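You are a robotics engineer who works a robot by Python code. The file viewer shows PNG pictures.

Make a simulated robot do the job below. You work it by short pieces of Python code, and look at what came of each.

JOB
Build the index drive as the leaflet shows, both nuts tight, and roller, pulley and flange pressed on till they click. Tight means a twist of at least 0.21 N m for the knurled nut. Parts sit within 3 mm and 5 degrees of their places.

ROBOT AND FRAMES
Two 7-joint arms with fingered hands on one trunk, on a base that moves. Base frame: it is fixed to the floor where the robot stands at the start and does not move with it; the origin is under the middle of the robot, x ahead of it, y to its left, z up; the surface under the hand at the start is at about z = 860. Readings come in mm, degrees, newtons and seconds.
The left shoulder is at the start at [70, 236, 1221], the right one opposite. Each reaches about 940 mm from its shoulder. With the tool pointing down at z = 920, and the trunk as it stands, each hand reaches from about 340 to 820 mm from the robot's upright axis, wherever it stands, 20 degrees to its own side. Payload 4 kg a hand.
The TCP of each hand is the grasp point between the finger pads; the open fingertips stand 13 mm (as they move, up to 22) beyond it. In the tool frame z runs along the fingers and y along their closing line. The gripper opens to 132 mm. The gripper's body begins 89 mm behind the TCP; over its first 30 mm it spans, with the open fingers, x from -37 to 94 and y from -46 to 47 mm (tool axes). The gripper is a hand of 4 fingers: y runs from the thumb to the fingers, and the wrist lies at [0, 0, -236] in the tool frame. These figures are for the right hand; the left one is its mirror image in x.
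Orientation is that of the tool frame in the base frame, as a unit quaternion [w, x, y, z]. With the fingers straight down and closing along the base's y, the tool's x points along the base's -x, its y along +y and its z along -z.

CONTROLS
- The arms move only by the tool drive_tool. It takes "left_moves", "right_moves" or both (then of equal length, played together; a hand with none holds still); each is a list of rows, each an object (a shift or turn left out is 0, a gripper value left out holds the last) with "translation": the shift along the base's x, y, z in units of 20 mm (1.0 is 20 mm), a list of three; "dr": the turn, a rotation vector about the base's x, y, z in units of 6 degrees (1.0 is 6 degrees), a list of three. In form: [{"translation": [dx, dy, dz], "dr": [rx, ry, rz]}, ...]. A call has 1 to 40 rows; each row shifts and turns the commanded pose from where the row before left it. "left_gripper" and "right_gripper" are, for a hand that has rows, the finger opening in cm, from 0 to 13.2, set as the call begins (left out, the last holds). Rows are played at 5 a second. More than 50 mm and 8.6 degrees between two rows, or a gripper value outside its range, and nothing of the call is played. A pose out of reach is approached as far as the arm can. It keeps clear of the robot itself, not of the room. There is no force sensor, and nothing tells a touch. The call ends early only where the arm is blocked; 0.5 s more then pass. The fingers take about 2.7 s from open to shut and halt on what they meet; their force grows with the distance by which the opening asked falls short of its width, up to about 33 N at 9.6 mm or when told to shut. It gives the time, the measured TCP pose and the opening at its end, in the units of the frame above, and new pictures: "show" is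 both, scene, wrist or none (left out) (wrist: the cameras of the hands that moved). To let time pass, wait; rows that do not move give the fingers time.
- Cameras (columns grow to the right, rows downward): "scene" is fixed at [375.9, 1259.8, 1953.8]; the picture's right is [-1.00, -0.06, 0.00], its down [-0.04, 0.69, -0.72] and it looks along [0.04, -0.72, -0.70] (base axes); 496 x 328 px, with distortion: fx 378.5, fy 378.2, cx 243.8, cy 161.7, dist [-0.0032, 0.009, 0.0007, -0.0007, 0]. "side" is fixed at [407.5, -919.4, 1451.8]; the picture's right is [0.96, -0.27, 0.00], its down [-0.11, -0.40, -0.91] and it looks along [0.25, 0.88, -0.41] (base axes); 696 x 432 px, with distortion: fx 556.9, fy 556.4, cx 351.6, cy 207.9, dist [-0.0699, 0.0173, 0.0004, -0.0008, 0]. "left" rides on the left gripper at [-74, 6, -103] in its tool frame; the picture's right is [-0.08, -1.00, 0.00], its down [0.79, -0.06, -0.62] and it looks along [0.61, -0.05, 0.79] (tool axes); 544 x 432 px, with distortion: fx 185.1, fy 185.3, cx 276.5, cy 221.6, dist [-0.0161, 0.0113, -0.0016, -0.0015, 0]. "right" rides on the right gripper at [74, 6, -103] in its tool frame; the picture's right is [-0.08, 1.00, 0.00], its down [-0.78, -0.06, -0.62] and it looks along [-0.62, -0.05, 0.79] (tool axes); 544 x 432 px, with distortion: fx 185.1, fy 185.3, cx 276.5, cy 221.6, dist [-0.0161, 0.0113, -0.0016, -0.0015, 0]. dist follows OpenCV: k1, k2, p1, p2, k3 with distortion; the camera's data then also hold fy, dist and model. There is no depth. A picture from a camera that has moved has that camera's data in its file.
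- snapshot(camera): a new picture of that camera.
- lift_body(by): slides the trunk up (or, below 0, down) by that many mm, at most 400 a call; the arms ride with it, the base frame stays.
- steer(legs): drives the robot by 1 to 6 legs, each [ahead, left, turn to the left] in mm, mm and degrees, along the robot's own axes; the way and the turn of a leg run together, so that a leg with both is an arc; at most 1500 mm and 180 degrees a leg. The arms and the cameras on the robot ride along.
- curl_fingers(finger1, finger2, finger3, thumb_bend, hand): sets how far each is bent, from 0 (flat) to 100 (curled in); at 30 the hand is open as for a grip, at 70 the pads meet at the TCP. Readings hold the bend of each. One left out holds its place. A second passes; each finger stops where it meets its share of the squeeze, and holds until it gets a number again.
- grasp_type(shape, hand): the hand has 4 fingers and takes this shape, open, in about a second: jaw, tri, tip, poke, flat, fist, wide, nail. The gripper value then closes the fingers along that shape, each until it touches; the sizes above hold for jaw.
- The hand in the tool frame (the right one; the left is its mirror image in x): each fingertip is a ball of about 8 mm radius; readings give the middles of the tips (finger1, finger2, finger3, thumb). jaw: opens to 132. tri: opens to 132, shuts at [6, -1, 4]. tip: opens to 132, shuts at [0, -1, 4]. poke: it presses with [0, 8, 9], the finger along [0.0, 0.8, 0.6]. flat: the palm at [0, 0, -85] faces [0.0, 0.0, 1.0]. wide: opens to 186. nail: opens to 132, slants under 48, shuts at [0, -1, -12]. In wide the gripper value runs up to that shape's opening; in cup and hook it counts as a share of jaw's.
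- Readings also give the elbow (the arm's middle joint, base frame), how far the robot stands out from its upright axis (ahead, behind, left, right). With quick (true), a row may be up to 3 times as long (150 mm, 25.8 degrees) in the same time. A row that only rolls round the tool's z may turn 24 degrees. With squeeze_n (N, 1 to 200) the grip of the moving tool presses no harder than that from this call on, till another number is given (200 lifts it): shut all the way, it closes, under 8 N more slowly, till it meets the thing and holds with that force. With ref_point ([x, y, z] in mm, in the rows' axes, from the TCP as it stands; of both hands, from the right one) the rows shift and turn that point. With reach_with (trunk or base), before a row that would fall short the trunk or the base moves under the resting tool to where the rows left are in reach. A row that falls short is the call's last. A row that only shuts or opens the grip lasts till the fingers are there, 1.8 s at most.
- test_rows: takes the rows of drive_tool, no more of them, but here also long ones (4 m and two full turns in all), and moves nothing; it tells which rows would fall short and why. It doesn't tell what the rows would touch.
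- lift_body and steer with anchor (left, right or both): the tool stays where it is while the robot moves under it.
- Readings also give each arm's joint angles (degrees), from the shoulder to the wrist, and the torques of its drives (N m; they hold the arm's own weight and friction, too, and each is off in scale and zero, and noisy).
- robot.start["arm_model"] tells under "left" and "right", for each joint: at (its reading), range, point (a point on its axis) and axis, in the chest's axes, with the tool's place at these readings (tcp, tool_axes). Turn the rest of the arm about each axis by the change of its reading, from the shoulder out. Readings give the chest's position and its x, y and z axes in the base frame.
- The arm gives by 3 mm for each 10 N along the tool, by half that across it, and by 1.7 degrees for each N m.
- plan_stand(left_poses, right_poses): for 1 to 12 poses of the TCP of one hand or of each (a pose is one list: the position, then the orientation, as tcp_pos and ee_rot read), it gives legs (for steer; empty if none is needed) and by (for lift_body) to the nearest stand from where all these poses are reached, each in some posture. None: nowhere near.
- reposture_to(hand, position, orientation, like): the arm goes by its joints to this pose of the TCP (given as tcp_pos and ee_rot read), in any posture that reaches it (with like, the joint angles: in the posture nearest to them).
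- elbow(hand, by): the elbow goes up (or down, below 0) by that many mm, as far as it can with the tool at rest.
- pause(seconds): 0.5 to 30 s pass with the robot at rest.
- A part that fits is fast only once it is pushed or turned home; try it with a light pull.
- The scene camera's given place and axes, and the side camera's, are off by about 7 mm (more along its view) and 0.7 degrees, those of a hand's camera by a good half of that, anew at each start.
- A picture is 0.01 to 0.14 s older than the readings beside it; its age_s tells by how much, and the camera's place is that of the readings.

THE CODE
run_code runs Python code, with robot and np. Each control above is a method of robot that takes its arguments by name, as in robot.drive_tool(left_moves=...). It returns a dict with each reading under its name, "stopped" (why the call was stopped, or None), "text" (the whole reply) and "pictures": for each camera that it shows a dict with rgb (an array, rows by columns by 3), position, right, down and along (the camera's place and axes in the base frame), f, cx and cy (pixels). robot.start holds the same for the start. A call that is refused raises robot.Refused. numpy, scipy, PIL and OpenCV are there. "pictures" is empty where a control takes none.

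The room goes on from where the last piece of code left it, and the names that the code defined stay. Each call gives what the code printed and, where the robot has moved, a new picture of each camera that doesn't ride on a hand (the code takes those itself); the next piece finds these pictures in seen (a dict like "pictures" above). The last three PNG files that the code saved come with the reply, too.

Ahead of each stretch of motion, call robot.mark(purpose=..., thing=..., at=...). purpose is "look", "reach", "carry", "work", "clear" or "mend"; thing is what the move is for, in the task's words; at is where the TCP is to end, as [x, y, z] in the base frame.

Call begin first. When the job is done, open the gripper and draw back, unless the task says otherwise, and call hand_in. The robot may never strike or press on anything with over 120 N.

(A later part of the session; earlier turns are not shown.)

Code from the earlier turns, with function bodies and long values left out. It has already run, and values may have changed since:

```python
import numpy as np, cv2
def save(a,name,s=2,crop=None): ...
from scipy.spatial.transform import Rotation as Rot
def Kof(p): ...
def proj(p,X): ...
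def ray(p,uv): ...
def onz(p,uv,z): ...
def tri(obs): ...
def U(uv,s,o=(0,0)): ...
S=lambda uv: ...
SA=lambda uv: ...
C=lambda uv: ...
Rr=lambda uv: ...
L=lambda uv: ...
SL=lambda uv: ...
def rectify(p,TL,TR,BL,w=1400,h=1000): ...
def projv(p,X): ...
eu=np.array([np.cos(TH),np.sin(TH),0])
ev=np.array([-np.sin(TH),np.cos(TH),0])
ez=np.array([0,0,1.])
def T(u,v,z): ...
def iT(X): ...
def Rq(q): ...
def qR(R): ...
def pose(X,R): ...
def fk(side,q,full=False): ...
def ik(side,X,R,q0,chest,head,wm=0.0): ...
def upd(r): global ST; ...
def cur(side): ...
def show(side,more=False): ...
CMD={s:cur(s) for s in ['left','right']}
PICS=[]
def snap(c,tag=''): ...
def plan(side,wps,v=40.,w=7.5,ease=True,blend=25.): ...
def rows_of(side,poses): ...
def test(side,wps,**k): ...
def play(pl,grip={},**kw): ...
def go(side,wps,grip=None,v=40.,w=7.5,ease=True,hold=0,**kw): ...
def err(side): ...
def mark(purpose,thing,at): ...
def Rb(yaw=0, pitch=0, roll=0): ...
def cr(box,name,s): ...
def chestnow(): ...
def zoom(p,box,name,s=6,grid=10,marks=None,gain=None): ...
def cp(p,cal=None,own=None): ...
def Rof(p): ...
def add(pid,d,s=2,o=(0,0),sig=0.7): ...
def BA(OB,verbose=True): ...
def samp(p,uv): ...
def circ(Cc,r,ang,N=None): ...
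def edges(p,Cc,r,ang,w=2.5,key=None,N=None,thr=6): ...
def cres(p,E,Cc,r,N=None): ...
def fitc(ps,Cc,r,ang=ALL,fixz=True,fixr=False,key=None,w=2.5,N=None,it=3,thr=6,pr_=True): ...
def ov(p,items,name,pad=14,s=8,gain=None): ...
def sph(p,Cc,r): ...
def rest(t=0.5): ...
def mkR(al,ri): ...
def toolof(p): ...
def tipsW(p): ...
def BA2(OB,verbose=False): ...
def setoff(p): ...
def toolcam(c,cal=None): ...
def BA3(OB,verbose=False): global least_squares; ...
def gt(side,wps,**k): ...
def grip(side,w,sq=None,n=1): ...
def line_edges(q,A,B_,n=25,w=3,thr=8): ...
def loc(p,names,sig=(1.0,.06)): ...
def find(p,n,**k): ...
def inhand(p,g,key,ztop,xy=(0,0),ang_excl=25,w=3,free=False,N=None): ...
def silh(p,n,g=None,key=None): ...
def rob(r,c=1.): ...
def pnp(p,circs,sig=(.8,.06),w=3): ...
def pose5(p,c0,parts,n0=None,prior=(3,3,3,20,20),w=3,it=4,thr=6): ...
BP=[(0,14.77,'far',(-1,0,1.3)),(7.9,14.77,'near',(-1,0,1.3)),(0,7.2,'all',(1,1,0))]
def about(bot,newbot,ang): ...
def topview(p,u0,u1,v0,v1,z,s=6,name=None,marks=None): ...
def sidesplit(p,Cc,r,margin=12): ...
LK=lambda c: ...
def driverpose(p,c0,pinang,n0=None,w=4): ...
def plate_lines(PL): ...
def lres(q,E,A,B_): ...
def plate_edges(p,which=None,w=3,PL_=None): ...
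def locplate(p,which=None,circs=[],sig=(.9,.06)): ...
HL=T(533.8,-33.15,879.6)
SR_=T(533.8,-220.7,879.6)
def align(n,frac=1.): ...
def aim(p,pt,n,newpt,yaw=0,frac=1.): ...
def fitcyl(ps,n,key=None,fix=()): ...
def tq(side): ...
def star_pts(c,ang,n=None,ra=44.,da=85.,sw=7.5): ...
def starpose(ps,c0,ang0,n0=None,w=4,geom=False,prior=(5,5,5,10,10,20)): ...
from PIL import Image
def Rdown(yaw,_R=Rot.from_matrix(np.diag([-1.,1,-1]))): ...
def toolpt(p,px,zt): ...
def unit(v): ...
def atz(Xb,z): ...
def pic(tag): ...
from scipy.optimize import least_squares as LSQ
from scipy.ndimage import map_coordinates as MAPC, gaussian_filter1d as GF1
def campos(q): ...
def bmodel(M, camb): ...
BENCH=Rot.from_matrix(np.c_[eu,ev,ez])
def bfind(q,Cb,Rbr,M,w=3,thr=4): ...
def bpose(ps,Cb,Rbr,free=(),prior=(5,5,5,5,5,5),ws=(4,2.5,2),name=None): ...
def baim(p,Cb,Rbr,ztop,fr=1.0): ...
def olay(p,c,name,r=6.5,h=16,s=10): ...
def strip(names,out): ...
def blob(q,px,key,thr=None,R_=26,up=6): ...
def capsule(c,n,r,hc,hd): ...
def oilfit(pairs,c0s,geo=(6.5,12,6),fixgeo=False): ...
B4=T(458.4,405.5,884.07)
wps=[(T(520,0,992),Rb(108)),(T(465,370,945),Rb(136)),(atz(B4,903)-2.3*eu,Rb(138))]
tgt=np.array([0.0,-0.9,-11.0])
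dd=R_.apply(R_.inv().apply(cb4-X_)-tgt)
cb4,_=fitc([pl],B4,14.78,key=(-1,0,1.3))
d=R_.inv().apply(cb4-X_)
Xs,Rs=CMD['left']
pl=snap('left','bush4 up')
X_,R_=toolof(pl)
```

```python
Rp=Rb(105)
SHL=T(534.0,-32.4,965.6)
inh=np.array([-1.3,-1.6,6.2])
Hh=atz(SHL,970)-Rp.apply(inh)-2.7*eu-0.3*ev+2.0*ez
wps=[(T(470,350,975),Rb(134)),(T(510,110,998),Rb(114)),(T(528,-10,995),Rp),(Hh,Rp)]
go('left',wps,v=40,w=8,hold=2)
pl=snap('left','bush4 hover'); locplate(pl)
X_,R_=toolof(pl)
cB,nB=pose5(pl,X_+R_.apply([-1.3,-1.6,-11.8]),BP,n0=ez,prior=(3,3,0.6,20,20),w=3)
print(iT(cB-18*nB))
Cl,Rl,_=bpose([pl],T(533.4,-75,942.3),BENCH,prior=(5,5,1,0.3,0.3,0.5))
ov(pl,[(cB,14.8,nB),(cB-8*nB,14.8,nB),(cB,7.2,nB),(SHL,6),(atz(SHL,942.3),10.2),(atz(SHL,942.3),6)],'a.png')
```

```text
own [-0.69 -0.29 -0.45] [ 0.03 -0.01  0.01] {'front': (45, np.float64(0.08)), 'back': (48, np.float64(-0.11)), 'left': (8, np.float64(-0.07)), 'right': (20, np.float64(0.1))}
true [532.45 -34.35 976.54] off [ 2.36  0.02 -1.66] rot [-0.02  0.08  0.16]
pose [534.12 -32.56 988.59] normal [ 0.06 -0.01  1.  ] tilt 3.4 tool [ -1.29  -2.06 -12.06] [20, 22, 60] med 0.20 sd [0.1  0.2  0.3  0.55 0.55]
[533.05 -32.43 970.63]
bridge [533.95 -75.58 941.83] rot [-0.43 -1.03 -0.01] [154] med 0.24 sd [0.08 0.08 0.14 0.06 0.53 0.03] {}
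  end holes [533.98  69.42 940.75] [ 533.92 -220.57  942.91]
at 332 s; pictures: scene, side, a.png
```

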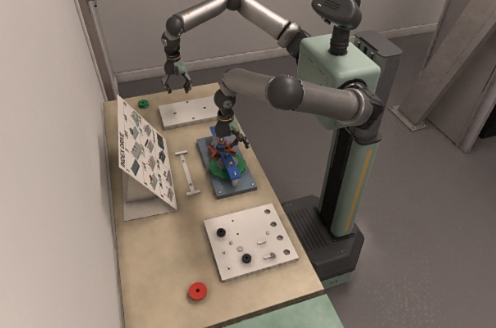

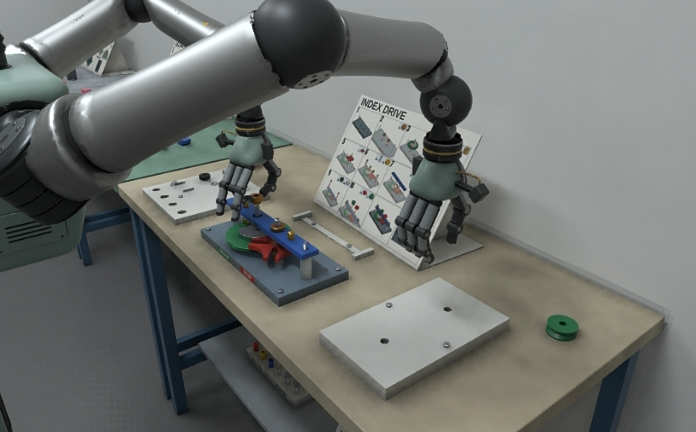

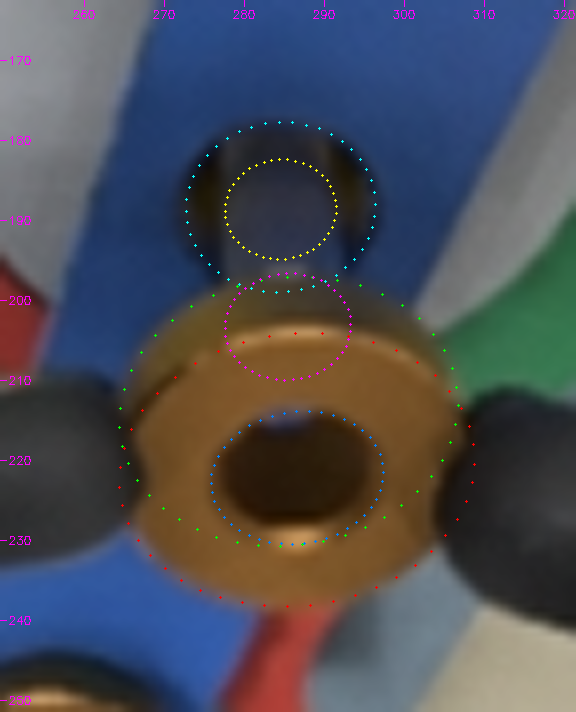

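```python
SHL=T(533.8,-32.5,965.6)
Xa,Ra=aim(pl,cB-18*nB,nB,atz(SHL,967.3)-0.2*ev,frac=0.7)
go('left',[(Xa,Ra)],v=3,hold=1)
pl=snap('left','bush4 hover2'); locplate(pl)
X_,R_=toolof(pl)
cB,nB=pose5(pl,X_+R_.apply([-1.3,-2.0,-11.9]),BP,n0=ez,prior=(3,3,0.6,20,20),w=3)
print(iT(cB-18*nB))
```

```text
own [-0.1   0.12 -0.04] [ 0.02  0.01 -0.  ] {'front': (44, np.float64(0.04)), 'back': (48, np.float64(-0.09)), 'left': (7, np.float64(-0.03)), 'right': (18, np.float64(0.01))}
true [532.84 -34.89 974.24] off [ 2.24 -0.28 -0.61] rot [-0.04 -0.09  0.14]
pose [533.97 -32.88 986.5 ] normal [ 0.01 -0.    1.  ] tilt 0.7 tool [ -1.44  -2.1  -12.21] [20, 21, 60] med 0.18 sd [0.12 0.2  0.31 0.56 0.56]
[533.74 -32.83 968.5 ]
at 332 s; pictures: scene, side
```

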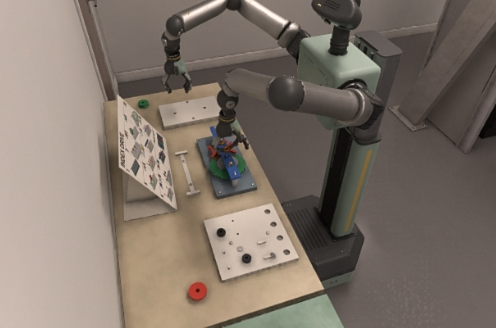

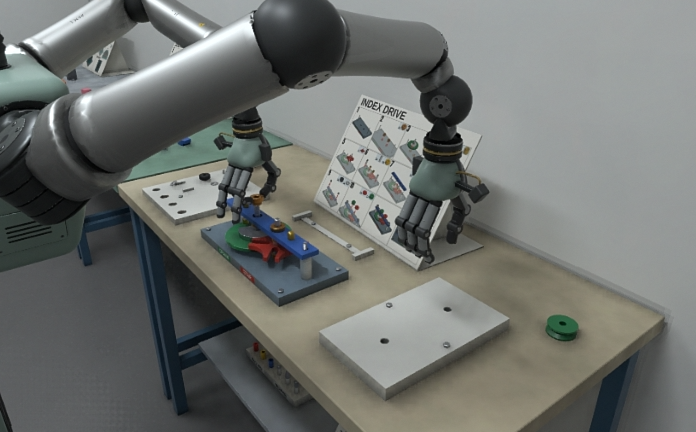

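```python
Xs,Rs=CMD['left']
go('left',[(Xs+0.2*eu-15*ez,Rs)],v=3.5,hold=1)
pl=snap('left','bush4 on'); locplate(pl)
X_,R_=toolof(pl)
cB,nB=pose5(pl,X_+R_.apply([-1.3,-2.0,-12.0]),BP,n0=ez,prior=(3,3,1.0,20,20),w=3)
print(iT(cB-18*nB))
zoom(pl,(220,160,350,270),'a.png',s=6)
```

```text
own [-1.14 -0.7   0.08] [ 0.01 -0.02 -0.  ] {'front': (42, np.float64(0.08)), 'back': (47, np.float64(-0.02)), 'left': (6, np.float64(-0.03)), 'right': (16, np.float64(0.02))}
true [532.86 -34.36 959.09] off [ 2.06  0.25 -0.76] rot [ 0.02 -0.08  0.19]
pose [533.8  -32.16 971.85] normal [ 0.03 -0.04  1.  ] tilt 2.8 tool [ -1.67  -2.   -12.71] [13, 11, 60] med 0.19 sd [0.16 0.3  0.41 0.56 0.83]
[533.33 -31.41 953.87]
at 334 s; pictures: scene, side, a.png
```

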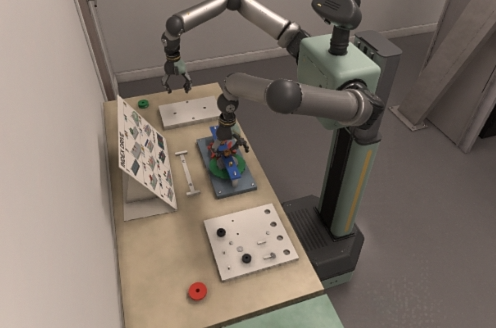

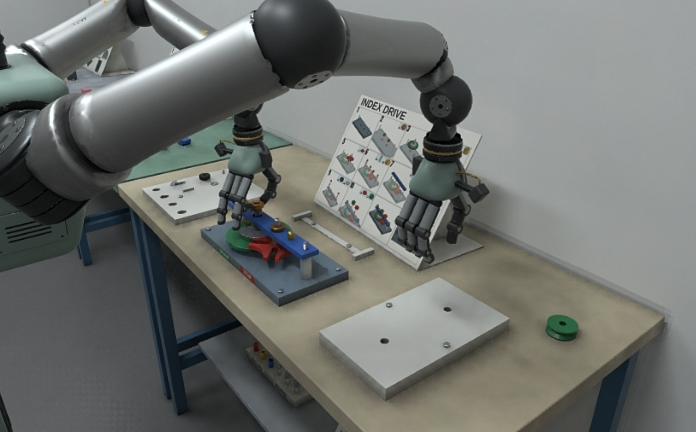

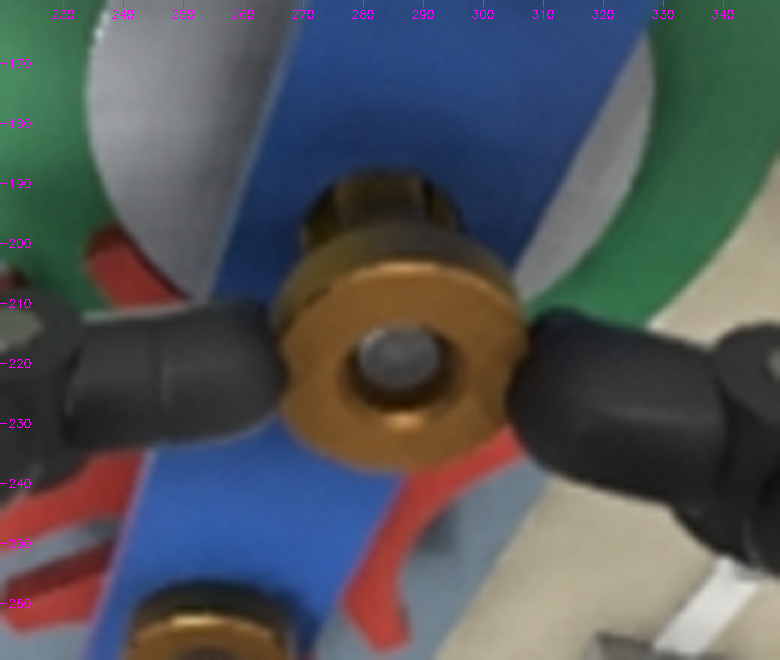

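```python
Xs,Rs=CMD['left']
dl=-0.6*ev
go('left',[(Xs+dl-8*ez,Rs),(Xs+dl-20.6*ez,Rs)],v=4,hold=1)
pl=snap('left','bush4 in'); locplate(pl)
X_,R_=toolof(pl)
cB,nB=pose5(pl,X_+R_.apply([-1.3,-2.0,-12.2]),BP,n0=ez,prior=(3,3,1.5,20,20),w=3)
print(iT(cB-18*nB))
zoom(pl,(220,160,350,270),'t1.png',s=5)
ps_=snap('side','bush4 in S'); zoom(ps_,(230,185,290,235),'t2.png',s=11,gain=(0,200))
strip(['t1.png','t2.png'],'a.png')
```

```text
own [ 0.26 -1.25  0.42] [-0.01  0.01 -0.02] {'front': (37, np.float64(0.1)), 'back': (49, np.float64(-0.11)), 'left': (5, np.float64(-0.06)), 'right': (11, np.float64(0.1))}
true [532.66 -34.76 939.34] off [1.86 0.45 0.09] rot [-0.09 -0.03  0.06]
pose [533.47 -32.1  952.75] normal [ 0.01 -0.03  1.  ] tilt 1.7 tool [ -2.13  -2.   -13.37] [15, 21, 52] med 0.17 sd [0.12 0.24 0.35 0.54 0.67]
[533.23 -31.61 934.75]
at 336 s; pictures: scene, side, a.png
```

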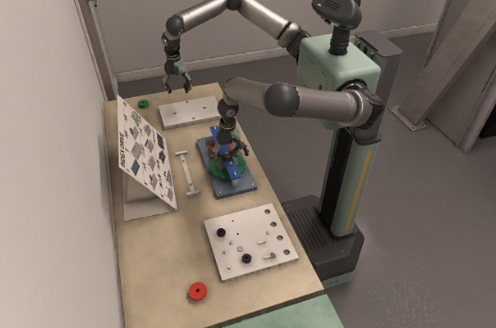

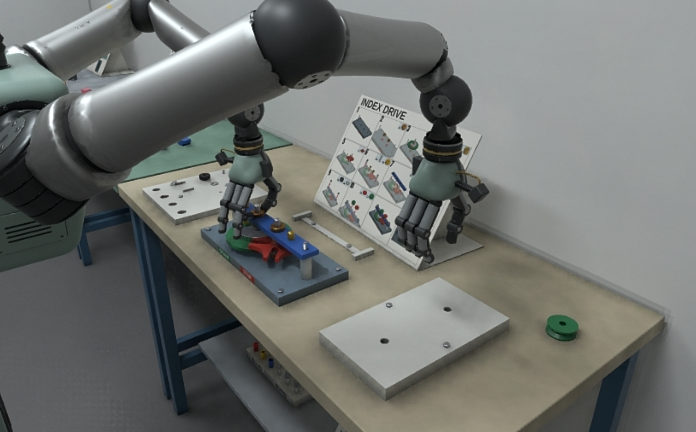

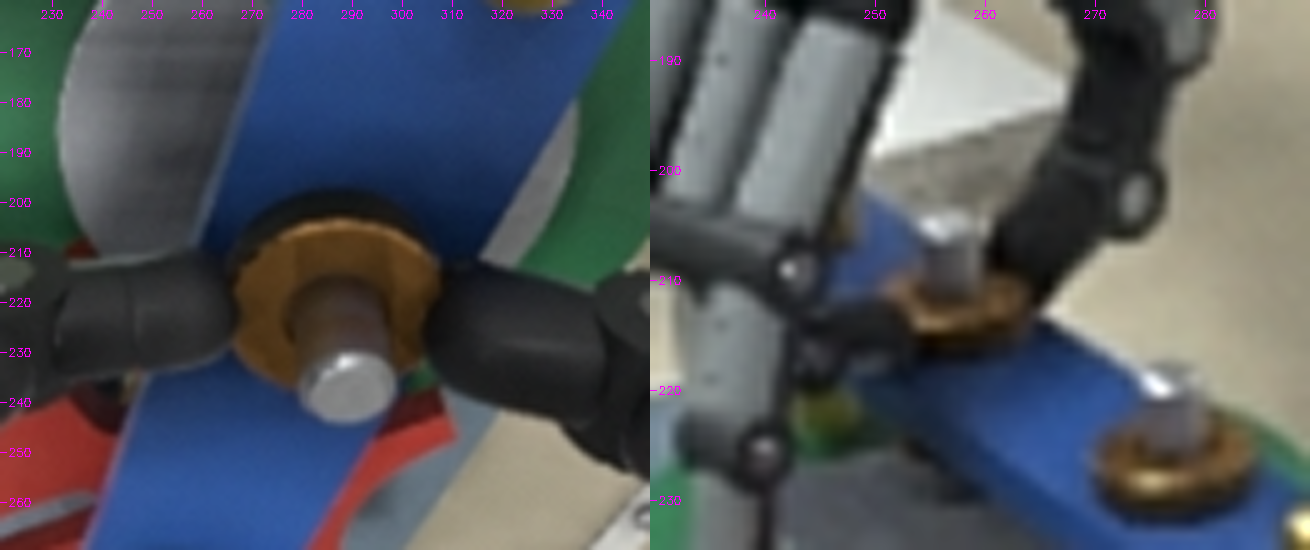

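```python
def lp(tag): return [p for p in (PICS.values() if isinstance(PICS,dict) else PICS) if p['tag']==tag and p['cam']=='left'][-1]
WB=T(507,406,879); WA=T(601.2,346.4,877.5)
def crop(p,Xw,name,R_=24,s=7,gain=None):
    px=projv(cp(p),np.array([Xw]))[0]
    zoom(p,(int(px[0]-R_),int(px[1]-R_),int(px[0]+R_),int(px[1]+R_)),name,s=s,gain=gain)
tags=['bush3','bush4 at','spacer1','oiler2']
for i,t in enumerate(tags): crop(lp(t),WB,'t%d.png'%i)
strip(['t%d.png'%i for i in range(4)],'a.png')
tags=['spacer1','spacer1 at','spacer2','bush4']
for i,t in enumerate(tags): crop(lp(t),WA,'t%d.png'%i)
strip(['t%d.png'%i for i in range(4)],'b.png')
```

```text
at 336 s; pictures: a.png, b.png
```

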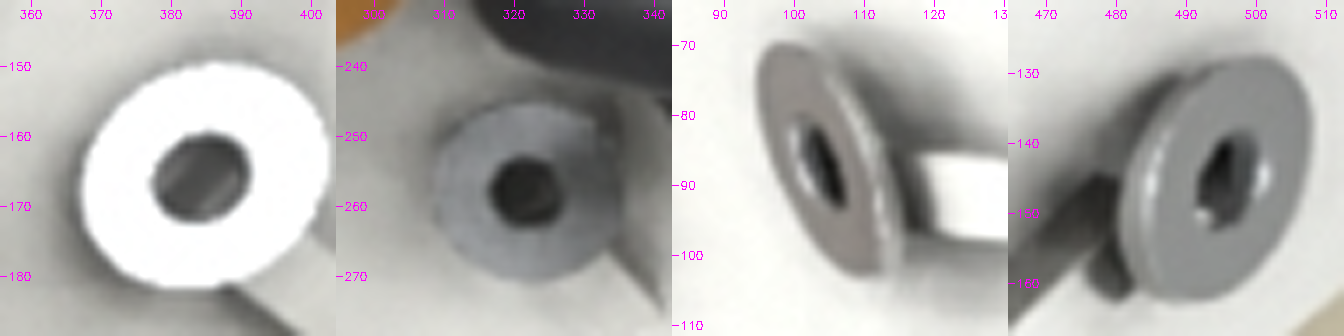

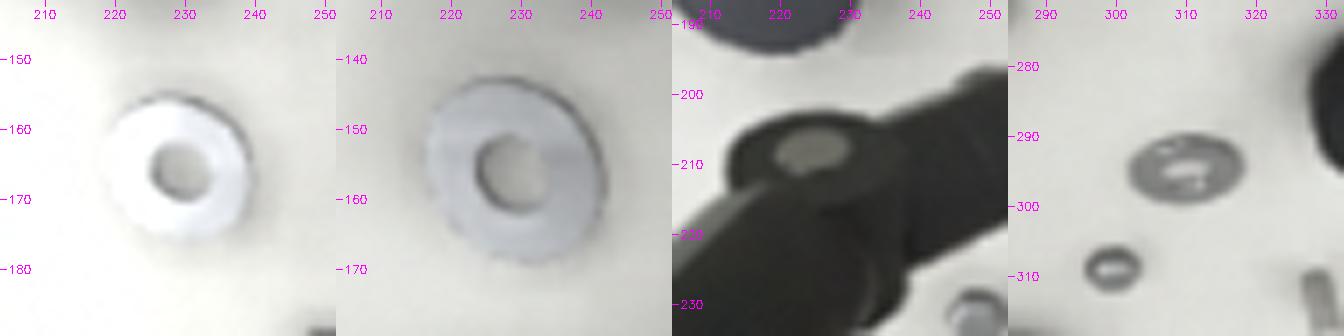

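```python
def basis(n):
    e1=unit(np.cross(ev,n)); return e1,np.cross(n,e1)
def ring(c,n,r,ang):
    e1,e2=basis(n); t=np.radians(ang); return c+r*(np.outer(np.cos(t),e1)+np.outer(np.sin(t),e2))
def uedges(q,c,n,r,ang,w=2.5,thr=4,key=None):
    u0=projv(q,ring(c,n,r,ang)); tt=projv(q,ring(c,n,r,ang+1))-u0; nn=np.c_[-tt[:,1],tt[:,0]]; nn/=np.linalg.norm(nn,axis=1)[:,None]
    nn*=np.sign(((projv(q,ring(c,n,r+0.2,ang))-u0)*nn).sum(1))[:,None]
    ss=np.arange(-w-1.5,w+1.51,0.25); pts=u0[:,None,:]+ss[None,:,None]*nn[:,None,:]
    img=q['rgb'].astype(float)
    if key is None:
        g=np.sqrt(sum((GF1(MAPC(img[...,k],[pts[...,1],pts[...,0]],order=1,mode='nearest'),2.4,axis=1,order=1)*4)**2 for k in range(3))/3)
    else: g=GF1(MAPC(img@np.array(key,float),[pts[...,1],pts[...,0]],order=1,mode='nearest'),2.4,axis=1,order=1)*4
    g[:,np.abs(ss)>w]=-1e9; j=g.argmax(1); gm=g[np.arange(len(j)),j]
    ok=(gm>thr)&(np.abs(ss[j])<w-0.1)
    return ang[ok],(u0+ss[j][:,None]*nn)[ok],nn[ok]
def dfit(ps,c0,n0,parts,prior=(5,5,5,15,15),fr=(),ws=(3,2,1.5),thr=4,name=None,gain=None,pr=True):
    # parts: [depth, radius, 'all'|'far'|'near', key, optional mask(ang)->bool]; fr: free entries (part index, 0 depth|1 radius)
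    qs=[cp(p) for p in ps]; x=np.zeros(5+len(fr))
    def st(x):
        c=c0+BENCH.apply(x[:3]); n=Rot.from_rotvec(BENCH.apply(np.radians([x[3],x[4],0]))).apply(n0)
        pp=[list(t) for t in parts]
        for i,f_ in enumerate(fr):
            for k in np.atleast_1d(f_[0]): pp[k][f_[1]]+=x[5+i]
        return c,n,pp
    for w in ws:
        c,n,pp=st(x); E=[]
        for q in qs:
            e1,e2=basis(n); dv=campos(q)-c; ac=np.degrees(np.arctan2(dv@e2,dv@e1))
            for k,t in enumerate(pp):
                ang=np.arange(0,360,6.); da=np.abs((ang-ac+180)%360-180)
                if t[2]=='far': ang=ang[da>85]
                if t[2]=='near': ang=ang[da<70]
                if len(t)>4: ang=ang[t[4](ring(c-t[0]*n,n,t[1],ang),q)]
                if len(ang): E.append((q,k)+uedges(q,c-t[0]*n,n,t[1],ang,w,thr,t[3]))
        def fun(x):
            c,n,pp=st(x)
            return np.r_[np.concatenate([((projv(q,ring(c-pp[k][0]*n,n,pp[k][1],a_))-e)*nn).sum(1)/0.35 for q,k,a_,e,nn in E if len(a_)]),x[:5]/np.array(prior),x[5:]/3]
        s=LSQ(fun,x,loss='soft_l1'); x=s.x
    c,n,pp=st(x); sd=np.sqrt(np.diag(np.linalg.inv(s.jac.T@s.jac)))
    if pr: print('disc',iT(c),'n',BENCH.inv().apply(n),'tilt %.1f'%np.degrees(np.arccos(n[2])),[len(e[2]) for e in E],'med %.2f'%(0.35*np.median(np.abs(s.fun))),'sd',sd[:5],[(round(t[0],2),round(t[1],2)) for t in pp])
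    if name:
        for i,p in enumerate(ps): ov(p,[(c-t[0]*n,t[1],n) for t in pp],'t%d.png'%i,s=7,pad=8,gain=gain)
        strip(['t%d.png'%i for i in range(len(ps))],name)
    return c,n,pp
# first guess of B from the hole centres
pB=[lp(t) for t in ['bush3','bush4 at','spacer1','oiler2']]
def tri2(ps,pxs):
    A_=np.zeros((3,3));b_=np.zeros(3)
    for p,px in zip(ps,pxs):
        q=cp(p); d=unit(onz(q,px,800.)-onz(q,px,900.)); M=np.eye(3)-np.outer(d,d); A_+=M; b_+=M@onz(q,px,900.)
    return np.linalg.solve(A_,b_)
cB0=tri2(pB,[(385,165.6),(322,257.8),(104,86.5),(496.3,145.3)]); print(iT(cB0))
cWB,nWB,pp=dfit(pB,cB0,unit(ez-0.4*eu),[[0,11.5,'far',None],[0,11.5,'near',None],[0,4.8,'near',None]],fr=[([0,1],1),(2,1)],name='a.png')
pA=[lp(t) for t in ['spacer1','spacer1 at','bush4']]
cWA,nWA,pp=dfit(pA,WA,ez,[[0,11.3,'all',None],[0,4.6,'all',None]],fr=[(0,1),(1,1)],name='b.png',thr=2)
```

```text
[506.97 407.41 882.34]
disc [507.25 406.96 882.23] n [-0.45  0.1   0.89] tilt 27.1 [32, 24, 24, 28, 23, 24, 32, 21, 24, 31, 22, 17] med 0.35 sd [0.04 0.04 0.05 0.36 0.29] [(0, np.float64(11.12)), (0, np.float64(11.12)), (0, np.float64(4.02))]
disc [601.29 346.15 877.3 ] n [-0.08  0.04  1.  ] tilt 5.0 [55, 60, 46, 59, 60, 58] med 0.32 sd [0.05 0.06 0.09 0.83 0.58] [(0, np.float64(10.82)), (0, np.float64(4.6))]
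at 336 s; pictures: a.png, b.png
```

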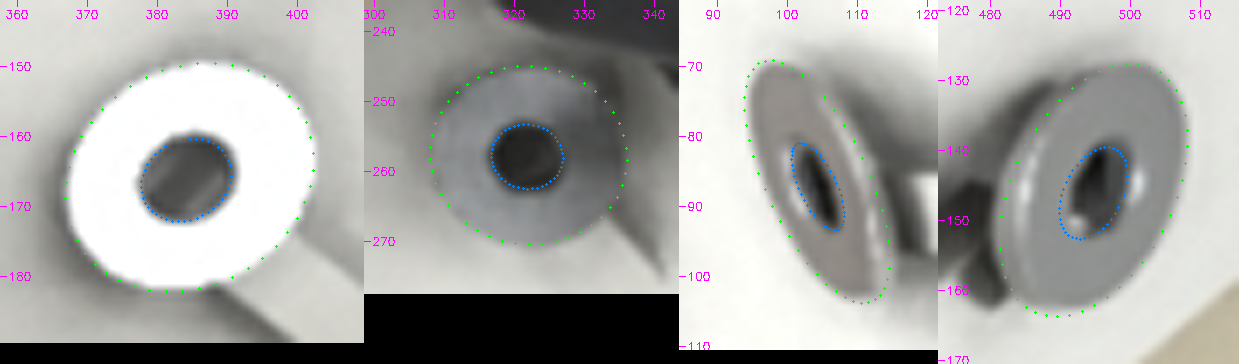

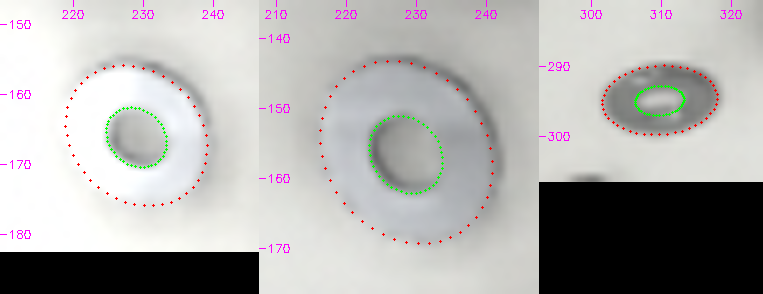

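```python
Xs,Rs=CMD['left']
mark('clear','bushing',atz(Xs,980))
grip('left',38)
go('left',[(atz(Xs,977),Rs)],v=18)
pl=snap('left','bush4 left'); locplate(pl)
zoom(pl,(200,100,380,300),'b.png',s=4)
WA=T(601.3,346.2,877.9)
mark('reach','washer',atz(WA,872))
wps=[(T(548,70,990),Rb(112)),(T(597,320,935),Rb(134)),(atz(WA,898)-2*eu,Rb(135))]
go('left',wps,grip=31,v=40,w=8,hold=2)
pl=snap('left','washerA'); loc(pl,['knurl','knurl2'])
cW,nW,_=dfit([pl],WA,ez,[[0,10.9,'all',None],[0,4.6,'all',None]],prior=(5,5,0.05,0.1,0.1),thr=2,name='c.png')
X_,R_=toolof(pl); print(R_.inv().apply(cW-X_))
show('left',True)
Image.fromarray(pl['rgb']).resize((1088,864),Image.LANCZOS).save('a.png')
```

```text
own [-0.32  0.14  1.31] [-0.    0.   -0.01] {'front': (43, np.float64(0.07)), 'back': (52, np.float64(-0.1)), 'left': (7, np.float64(-0.0)), 'right': (20, np.float64(0.01))}
true [532.93 -34.89 976.44] off [ 2.13  0.32 -0.56] rot [-0.03 -0.03  0.16]
pnp own [-0.07  0.42 -0.85 -0.01 -0.01 -0.01] med 0.13
true [601.37 347.54 897.42] off [ 2.07  1.34 -0.58] rot [ 0.07 -0.03 -0.02]
disc [601.19 346.48 877.93] n [-0.  0.  1.] tilt 0.1 [60, 58] med 0.26 sd [0.08 0.06 0.07 0.12 0.13] [(0, 10.9), (0, 4.6)]
[ 0.63  0.9  19.48]
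left uvz [600.72 347.79 898.6 ] rot [134.95  -0.02   0.11] w 31.0 q [114.6, 51.1, -130.8, 89.3, -68.9, 15.2, -9.7] t 342.4
  tips [[-22.8, 95.1, -5.6], [-0.3, 23.0, -11.6], [23.6, 102.4, -12.3], [0.1, -26.1, -12.1]] bend [7.0, 65.0, 1.0, 50.0] tq [17.74, -4.71, 8.67, -2.11, -0.06, -0.08, 0.1]
at 342 s; pictures: scene, side, b.png, c.png, a.png
```

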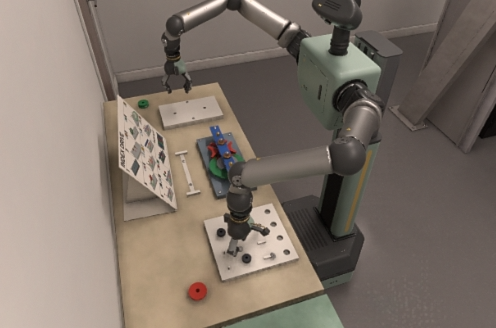

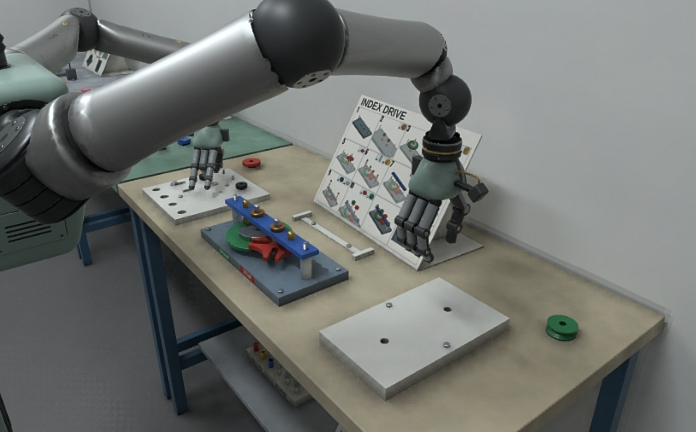

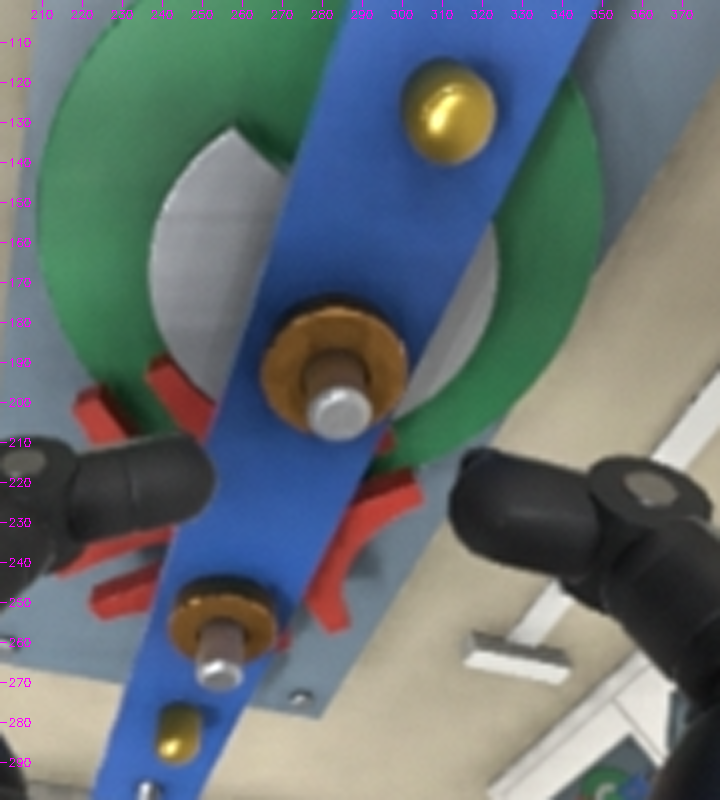

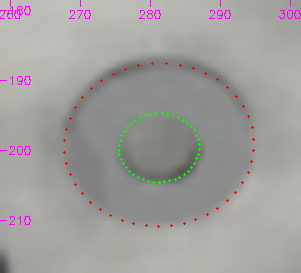

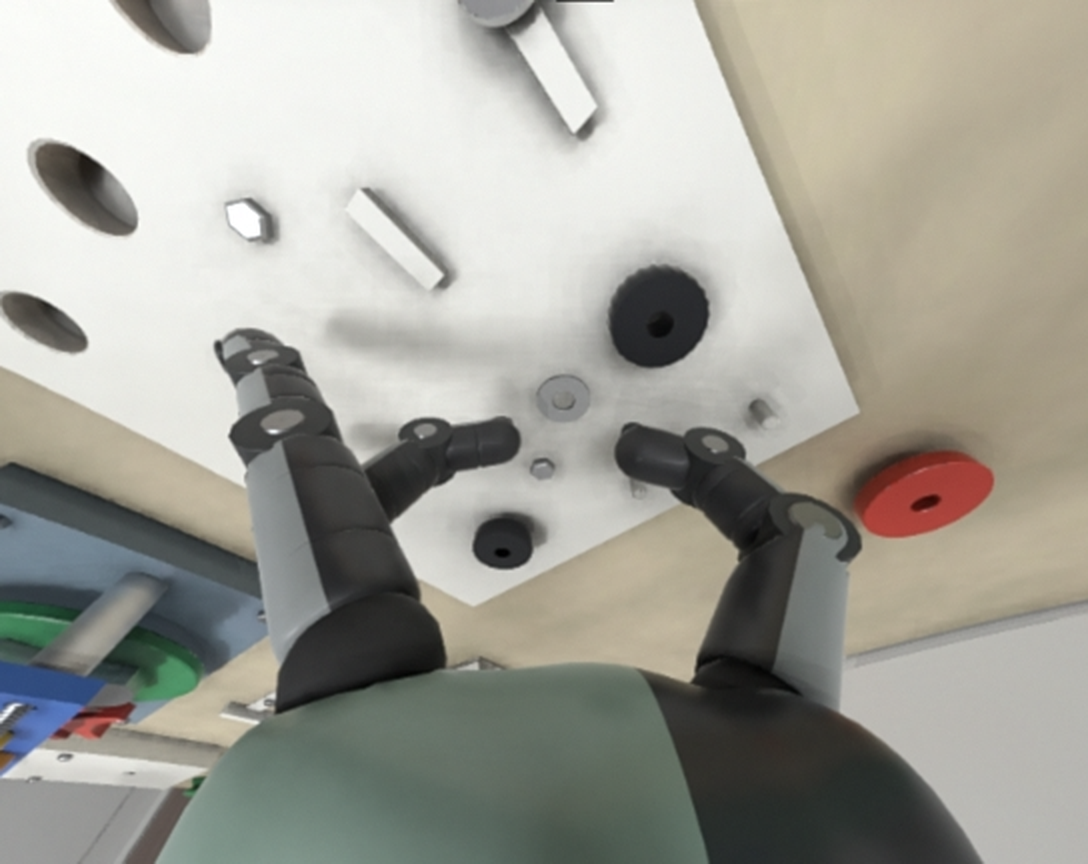

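```python
Xs,Rs=CMD['left']
tgt=np.array([0.0,-1.2,-4.6])
dd=R_.apply(R_.inv().apply(cW-X_)-tgt)
go('left',[(Xs+dd,Rs)],v=12,hold=1)
pl=snap('left','washerA at'); loc(pl,['knurl','knurl2'])
cW,nW,_=dfit([pl],WA,ez,[[0,10.9,'all',None],[0,4.6,'all',None]],prior=(5,5,0.05,0.1,0.1),thr=2)
X_,R_=toolof(pl); d=R_.inv().apply(cW-X_); print(d)
show('left',True)
zoom(pl,(200,160,380,290),'a.png',s=5)
```

```text
pnp own [-0.66 -0.07 -0.68 -0.03 -0.01 -0.03] med 0.14
true [600.79 344.41 872.54] off [ 2.52  0.11 -1.38] rot [ 0.03 -0.03 -0.08]
disc [601.26 346.46 877.91] n [-0.  0.  1.] tilt 0.0 [50, 60] med 0.30 sd [0.07 0.06 0.05 0.1  0.1 ] [(0, 10.9), (0, 4.6)]
[-1.13 -1.78 -5.37]
left uvz [600.95 343.73 872.7 ] rot [134.95   0.11   0.02] w 31.6 q [110.1, 51.4, -128.2, 88.5, -68.0, 12.8, -9.9] t 344.0
  tips [[-22.5, 101.3, -10.9], [-0.5, 23.3, -10.8], [23.6, 102.4, -12.3], [-0.2, -25.3, -12.1]] bend [2.0, 65.0, 1.0, 50.0] tq [17.31, -2.87, 7.49, -1.79, 0.03, -0.26, 0.1]
at 344 s; pictures: scene, side, a.png
```

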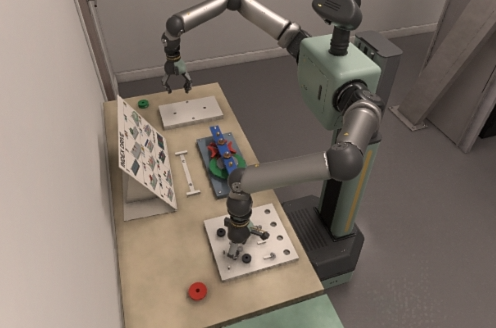

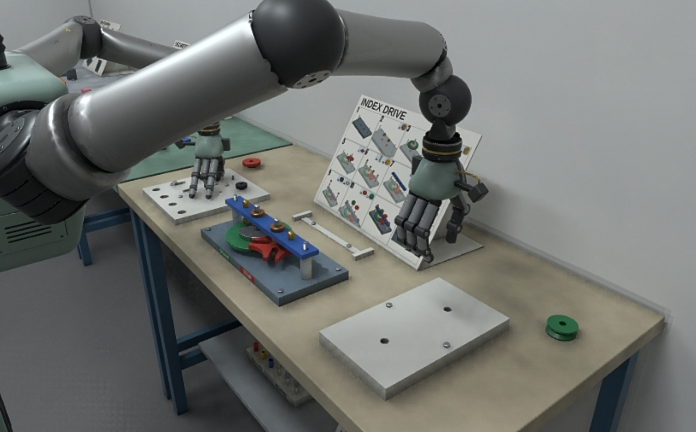

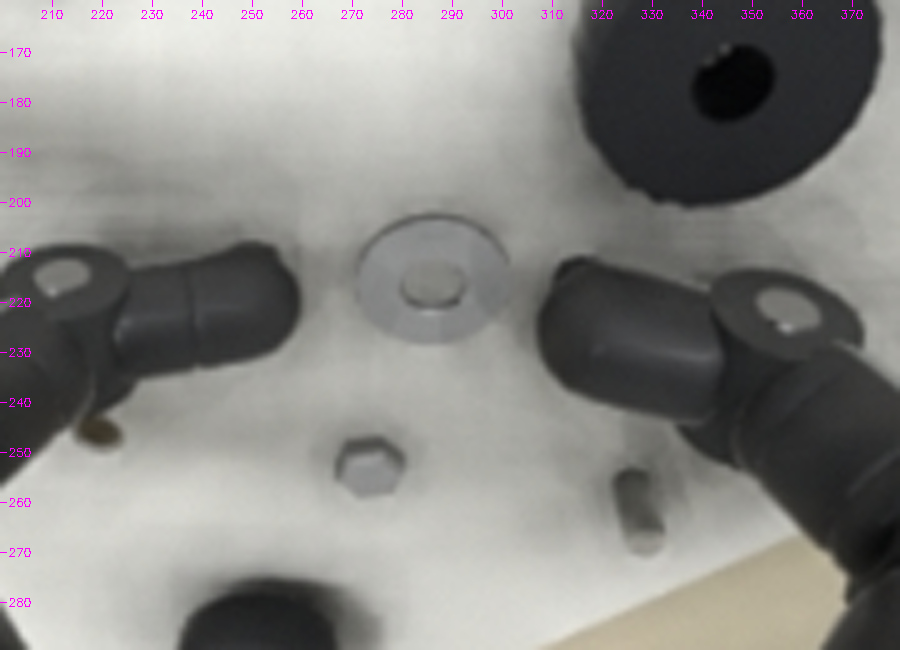

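```python
Xs,Rs=CMD['left']
dl=R_.apply([-1.2,-0.5,0])
go('left',[(Xs+dl+0.2*ez,Rs),(Xs+dl-1.6*ez,Rs)],v=1.6)
pl=snap('left','washerA at2'); loc(pl,['knurl','knurl2'])
cW,nW,_=dfit([pl],WA,ez,[[0,10.9,'all',None],[0,4.6,'all',None]],prior=(5,5,0.05,0.1,0.1),thr=2)
X_,R_=toolof(pl); d=R_.inv().apply(cW-X_); print(d)
if abs(d[0])<0.9:
    Xs,Rs=CMD['left']
    grip('left',0,5)
    p0=snap('left','washerA shut'); show('left',True)
zoom(p0,(230,180,340,260),'a.png',s=8)
```

```text
pnp own [-0.24 -0.32 -1.61 -0.02 -0.02 -0.  ] med 0.14
true [600.09 345.26 872.53] off [ 2.31 -0.24  0.22] rot [0.04 0.13 0.13]
disc [601.28 346.39 877.9 ] n [-0.  0.  1.] tilt 0.0 [51, 41] med 0.29 sd [0.07 0.06 0.05 0.1  0.1 ] [(0, 10.9), (0, 4.6)]
[ 0.04 -1.63 -5.38]
left uvz [599.19 346.35 872.9 ] rot [135.06   0.11   0.02] w 23.3 q [110.1, 51.5, -128.2, 88.4, -68.0, 12.8, -10.0] t 346.0
  tips [[-23.3, 100.5, -10.0], [-0.9, 17.1, -11.3], [23.6, 102.4, -12.3], [-0.5, -21.1, -13.2]] bend [2.0, 70.0, 1.0, 53.0] tq [15.84, -3.2, 7.14, -1.57, -0.01, 0.04, 0.09]
at 346 s; pictures: scene, side, a.png
```

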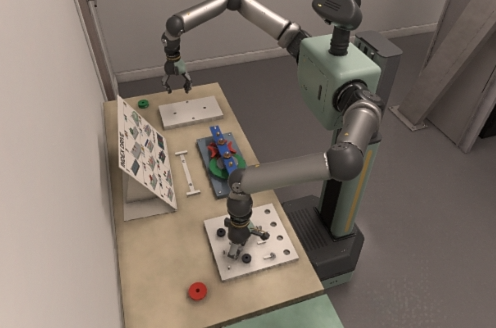

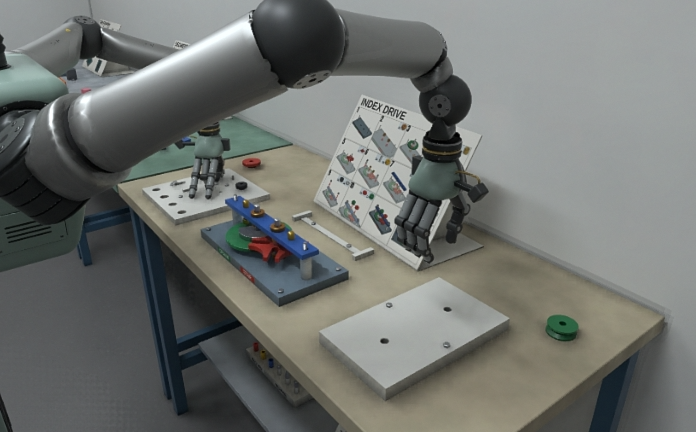

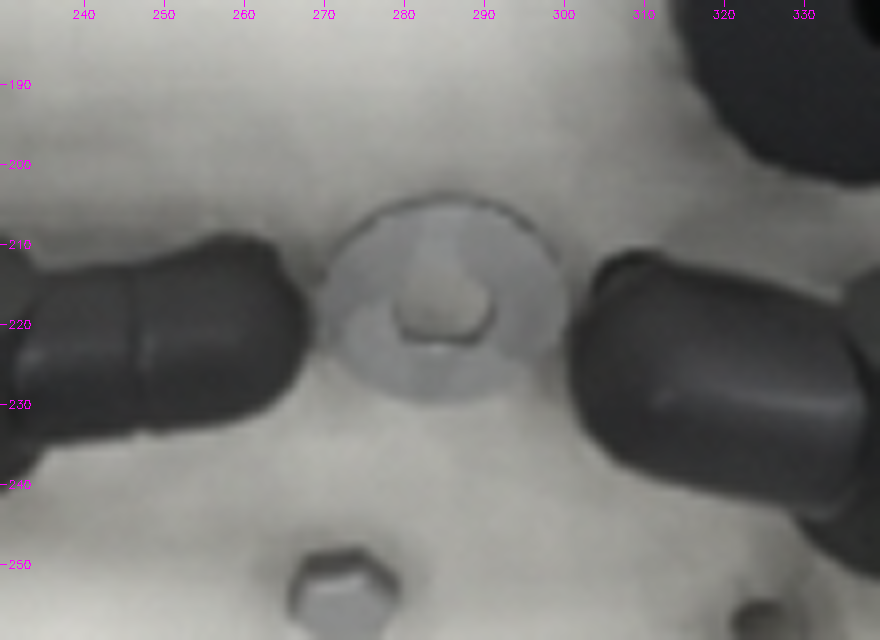

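```python
rest(1.0)
p0=snap('left','washerA shut2'); show('left',True)
zoom(p0,(230,180,340,260),'a.png',s=8)
```

```text
left uvz [600.82 345.6  872.8 ] rot [135.06   0.29  -0.29] w 14.3 q [110.0, 51.4, -128.2, 88.2, -68.1, 13.3, -10.2] t 347.0
  tips [[-23.2, 97.6, -8.0], [-0.1, 14.6, -9.9], [22.3, 98.1, -8.6], [-0.1, -19.3, -11.6]] bend [5.0, 72.0, 5.0, 53.0] tq [15.39, -3.58, 6.76, -2.47, 0.11, -0.64, 0.04]
at 347 s; pictures: scene, side, a.png
```

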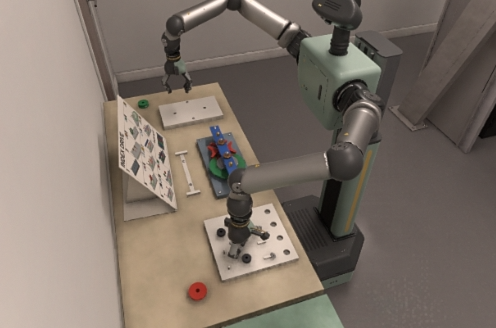

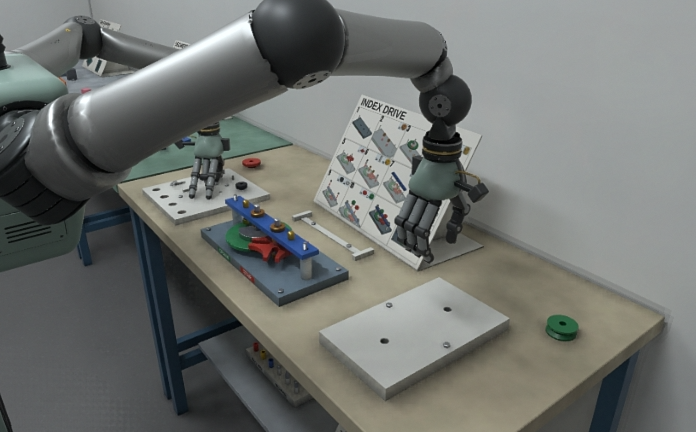

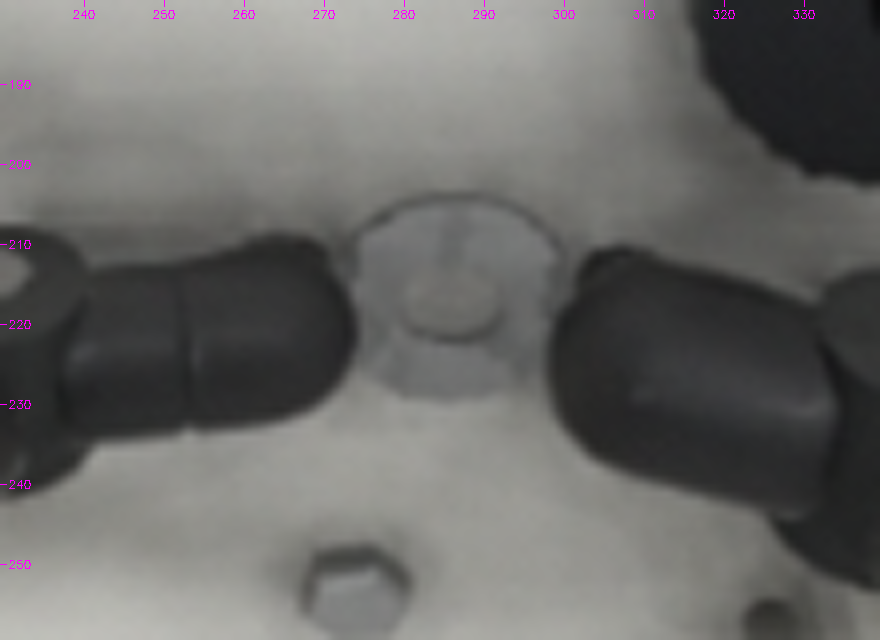

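```python
Xs,Rs=CMD['left']
mark('carry','washer',atz(SR_,940))
play({'left':[(Xs+h*ez,Rs) for h in (4,12,20,28)]})
pl=snap('left','washerA up'); show('left',True)
zoom(pl,(230,170,340,260),'a.png',s=8)
```

```text
left uvz [599.67 345.41 898.3 ] rot [135.06   0.09   0.14] w 14.0 q [112.9, 52.1, -127.2, 89.5, -71.2, 13.8, -10.1] t 348.3
  tips [[-22.7, 84.6, 0.2], [-0.1, 14.6, -9.9], [23.6, 92.0, -2.4], [-0.1, -19.3, -11.6]] bend [21.0, 72.0, 12.0, 54.0] tq [17.13, -4.29, 8.15, -2.52, -0.08, 0.05, 0.05]
at 348 s; pictures: scene, side, a.png
```

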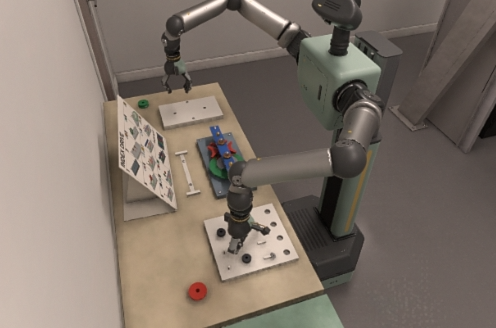

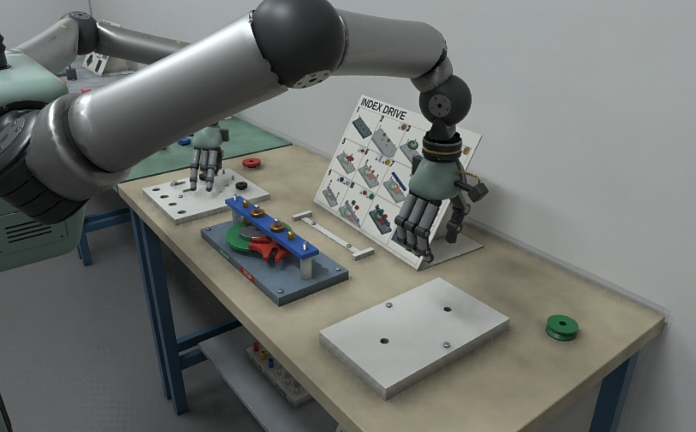

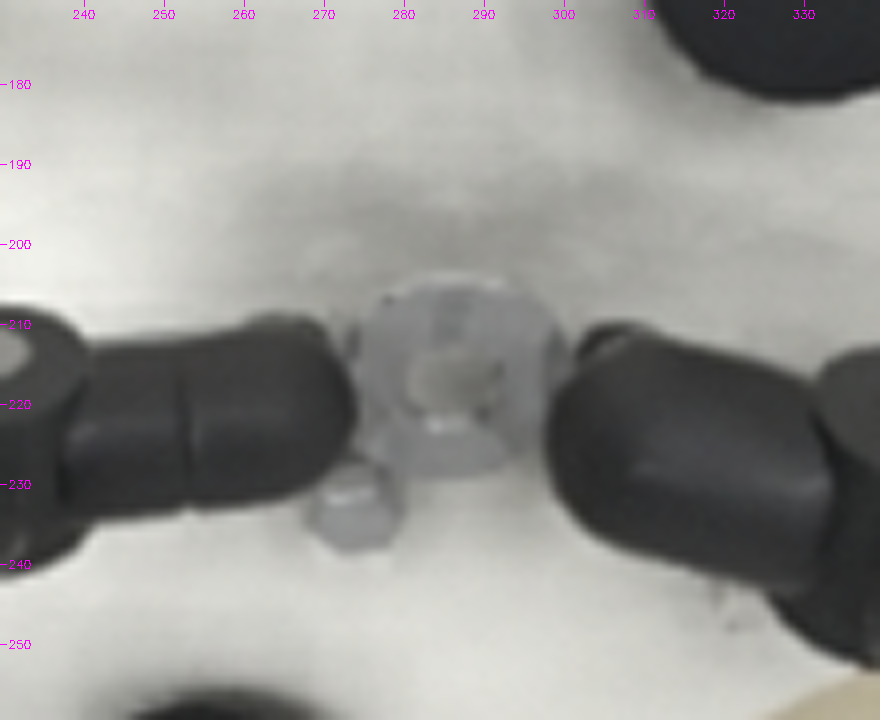

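```python
Rp=Rb(100)
inh=np.array([-0.2,-1.9,-4.9])
Hh=atz(SR_,961.5)-Rp.apply(inh)-1.9*eu+0.3*ev+1.3*ez
wps=[(T(595,300,965),Rb(132)),(T(565,60,992),Rb(115)),(T(538,-195,988),Rp),(Hh,Rp)]
go('left',wps,v=40,w=8,hold=2)
pl=snap('left','washerA hover'); locplate(pl)
X_,R_=toolof(pl)
WP=[[0,10.9,'all',None],[0,4.6,'all',None]]
cW,nW,_=dfit([pl],X_+R_.apply(inh),ez,WP,prior=(3,3,0.3,10,10),thr=2,name='b.png')
Cl,Rl,_=bpose([pl],T(533.4,-75,942.3),BENCH,prior=(5,5,1,0.3,0.3,0.5))
show('left',True)
ov(pl,[(SR_+75*ez,4),(atz(SR_,942.3),4),(cW,10.9,nW),(cW,4.6,nW)],'a.png',s=10,gain=(0,160))
```

```text
own [-0.6  -0.86 -0.47] [-0.01 -0.02  0.  ] {'front': (25, np.float64(-0.01)), 'back': (33, np.float64(0.05)), 'right': (22, np.float64(-0.04))}
true [ 531.11 -222.05  956.41] off [ 1.04 -1.12 -1.49] rot [-0.02 -0.18  0.16]
disc [ 532.98 -221.79  961.21] n [-0.01  0.04  1.  ] tilt 2.2 [50, 54] med 0.63 sd [0.11 0.23 0.31 0.79 1.25] [(0, 10.9), (0, 4.6)]
bridge [534.05 -76.01 941.73] rot [ 0.1  -0.01  0.07] [39] med 0.04 sd [0.17 0.31 0.47 0.27 0.3  0.1 ] {}
  end holes [533.87  68.99 942.  ] [ 534.24 -221.    941.47]
left uvz [ 531.31 -220.68  958.2 ] rot [99.93 -0.06  0.1 ] w 13.7 q [113.4, -18.1, -112.0, 72.5, -68.0, 29.6, 11.8] t 352.9
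  tips [[-23.3, 82.1, 0.8], [-0.1, 14.6, -9.9], [23.6, 92.0, -2.4], [-0.1, -19.3, -11.6]] bend [23.0, 72.0, 12.0, 54.0] tq [17.89, 5.74, 6.93, -3.54, -0.01, -0.04, 0.1]
at 353 s; pictures: scene, side, b.png, a.png
```

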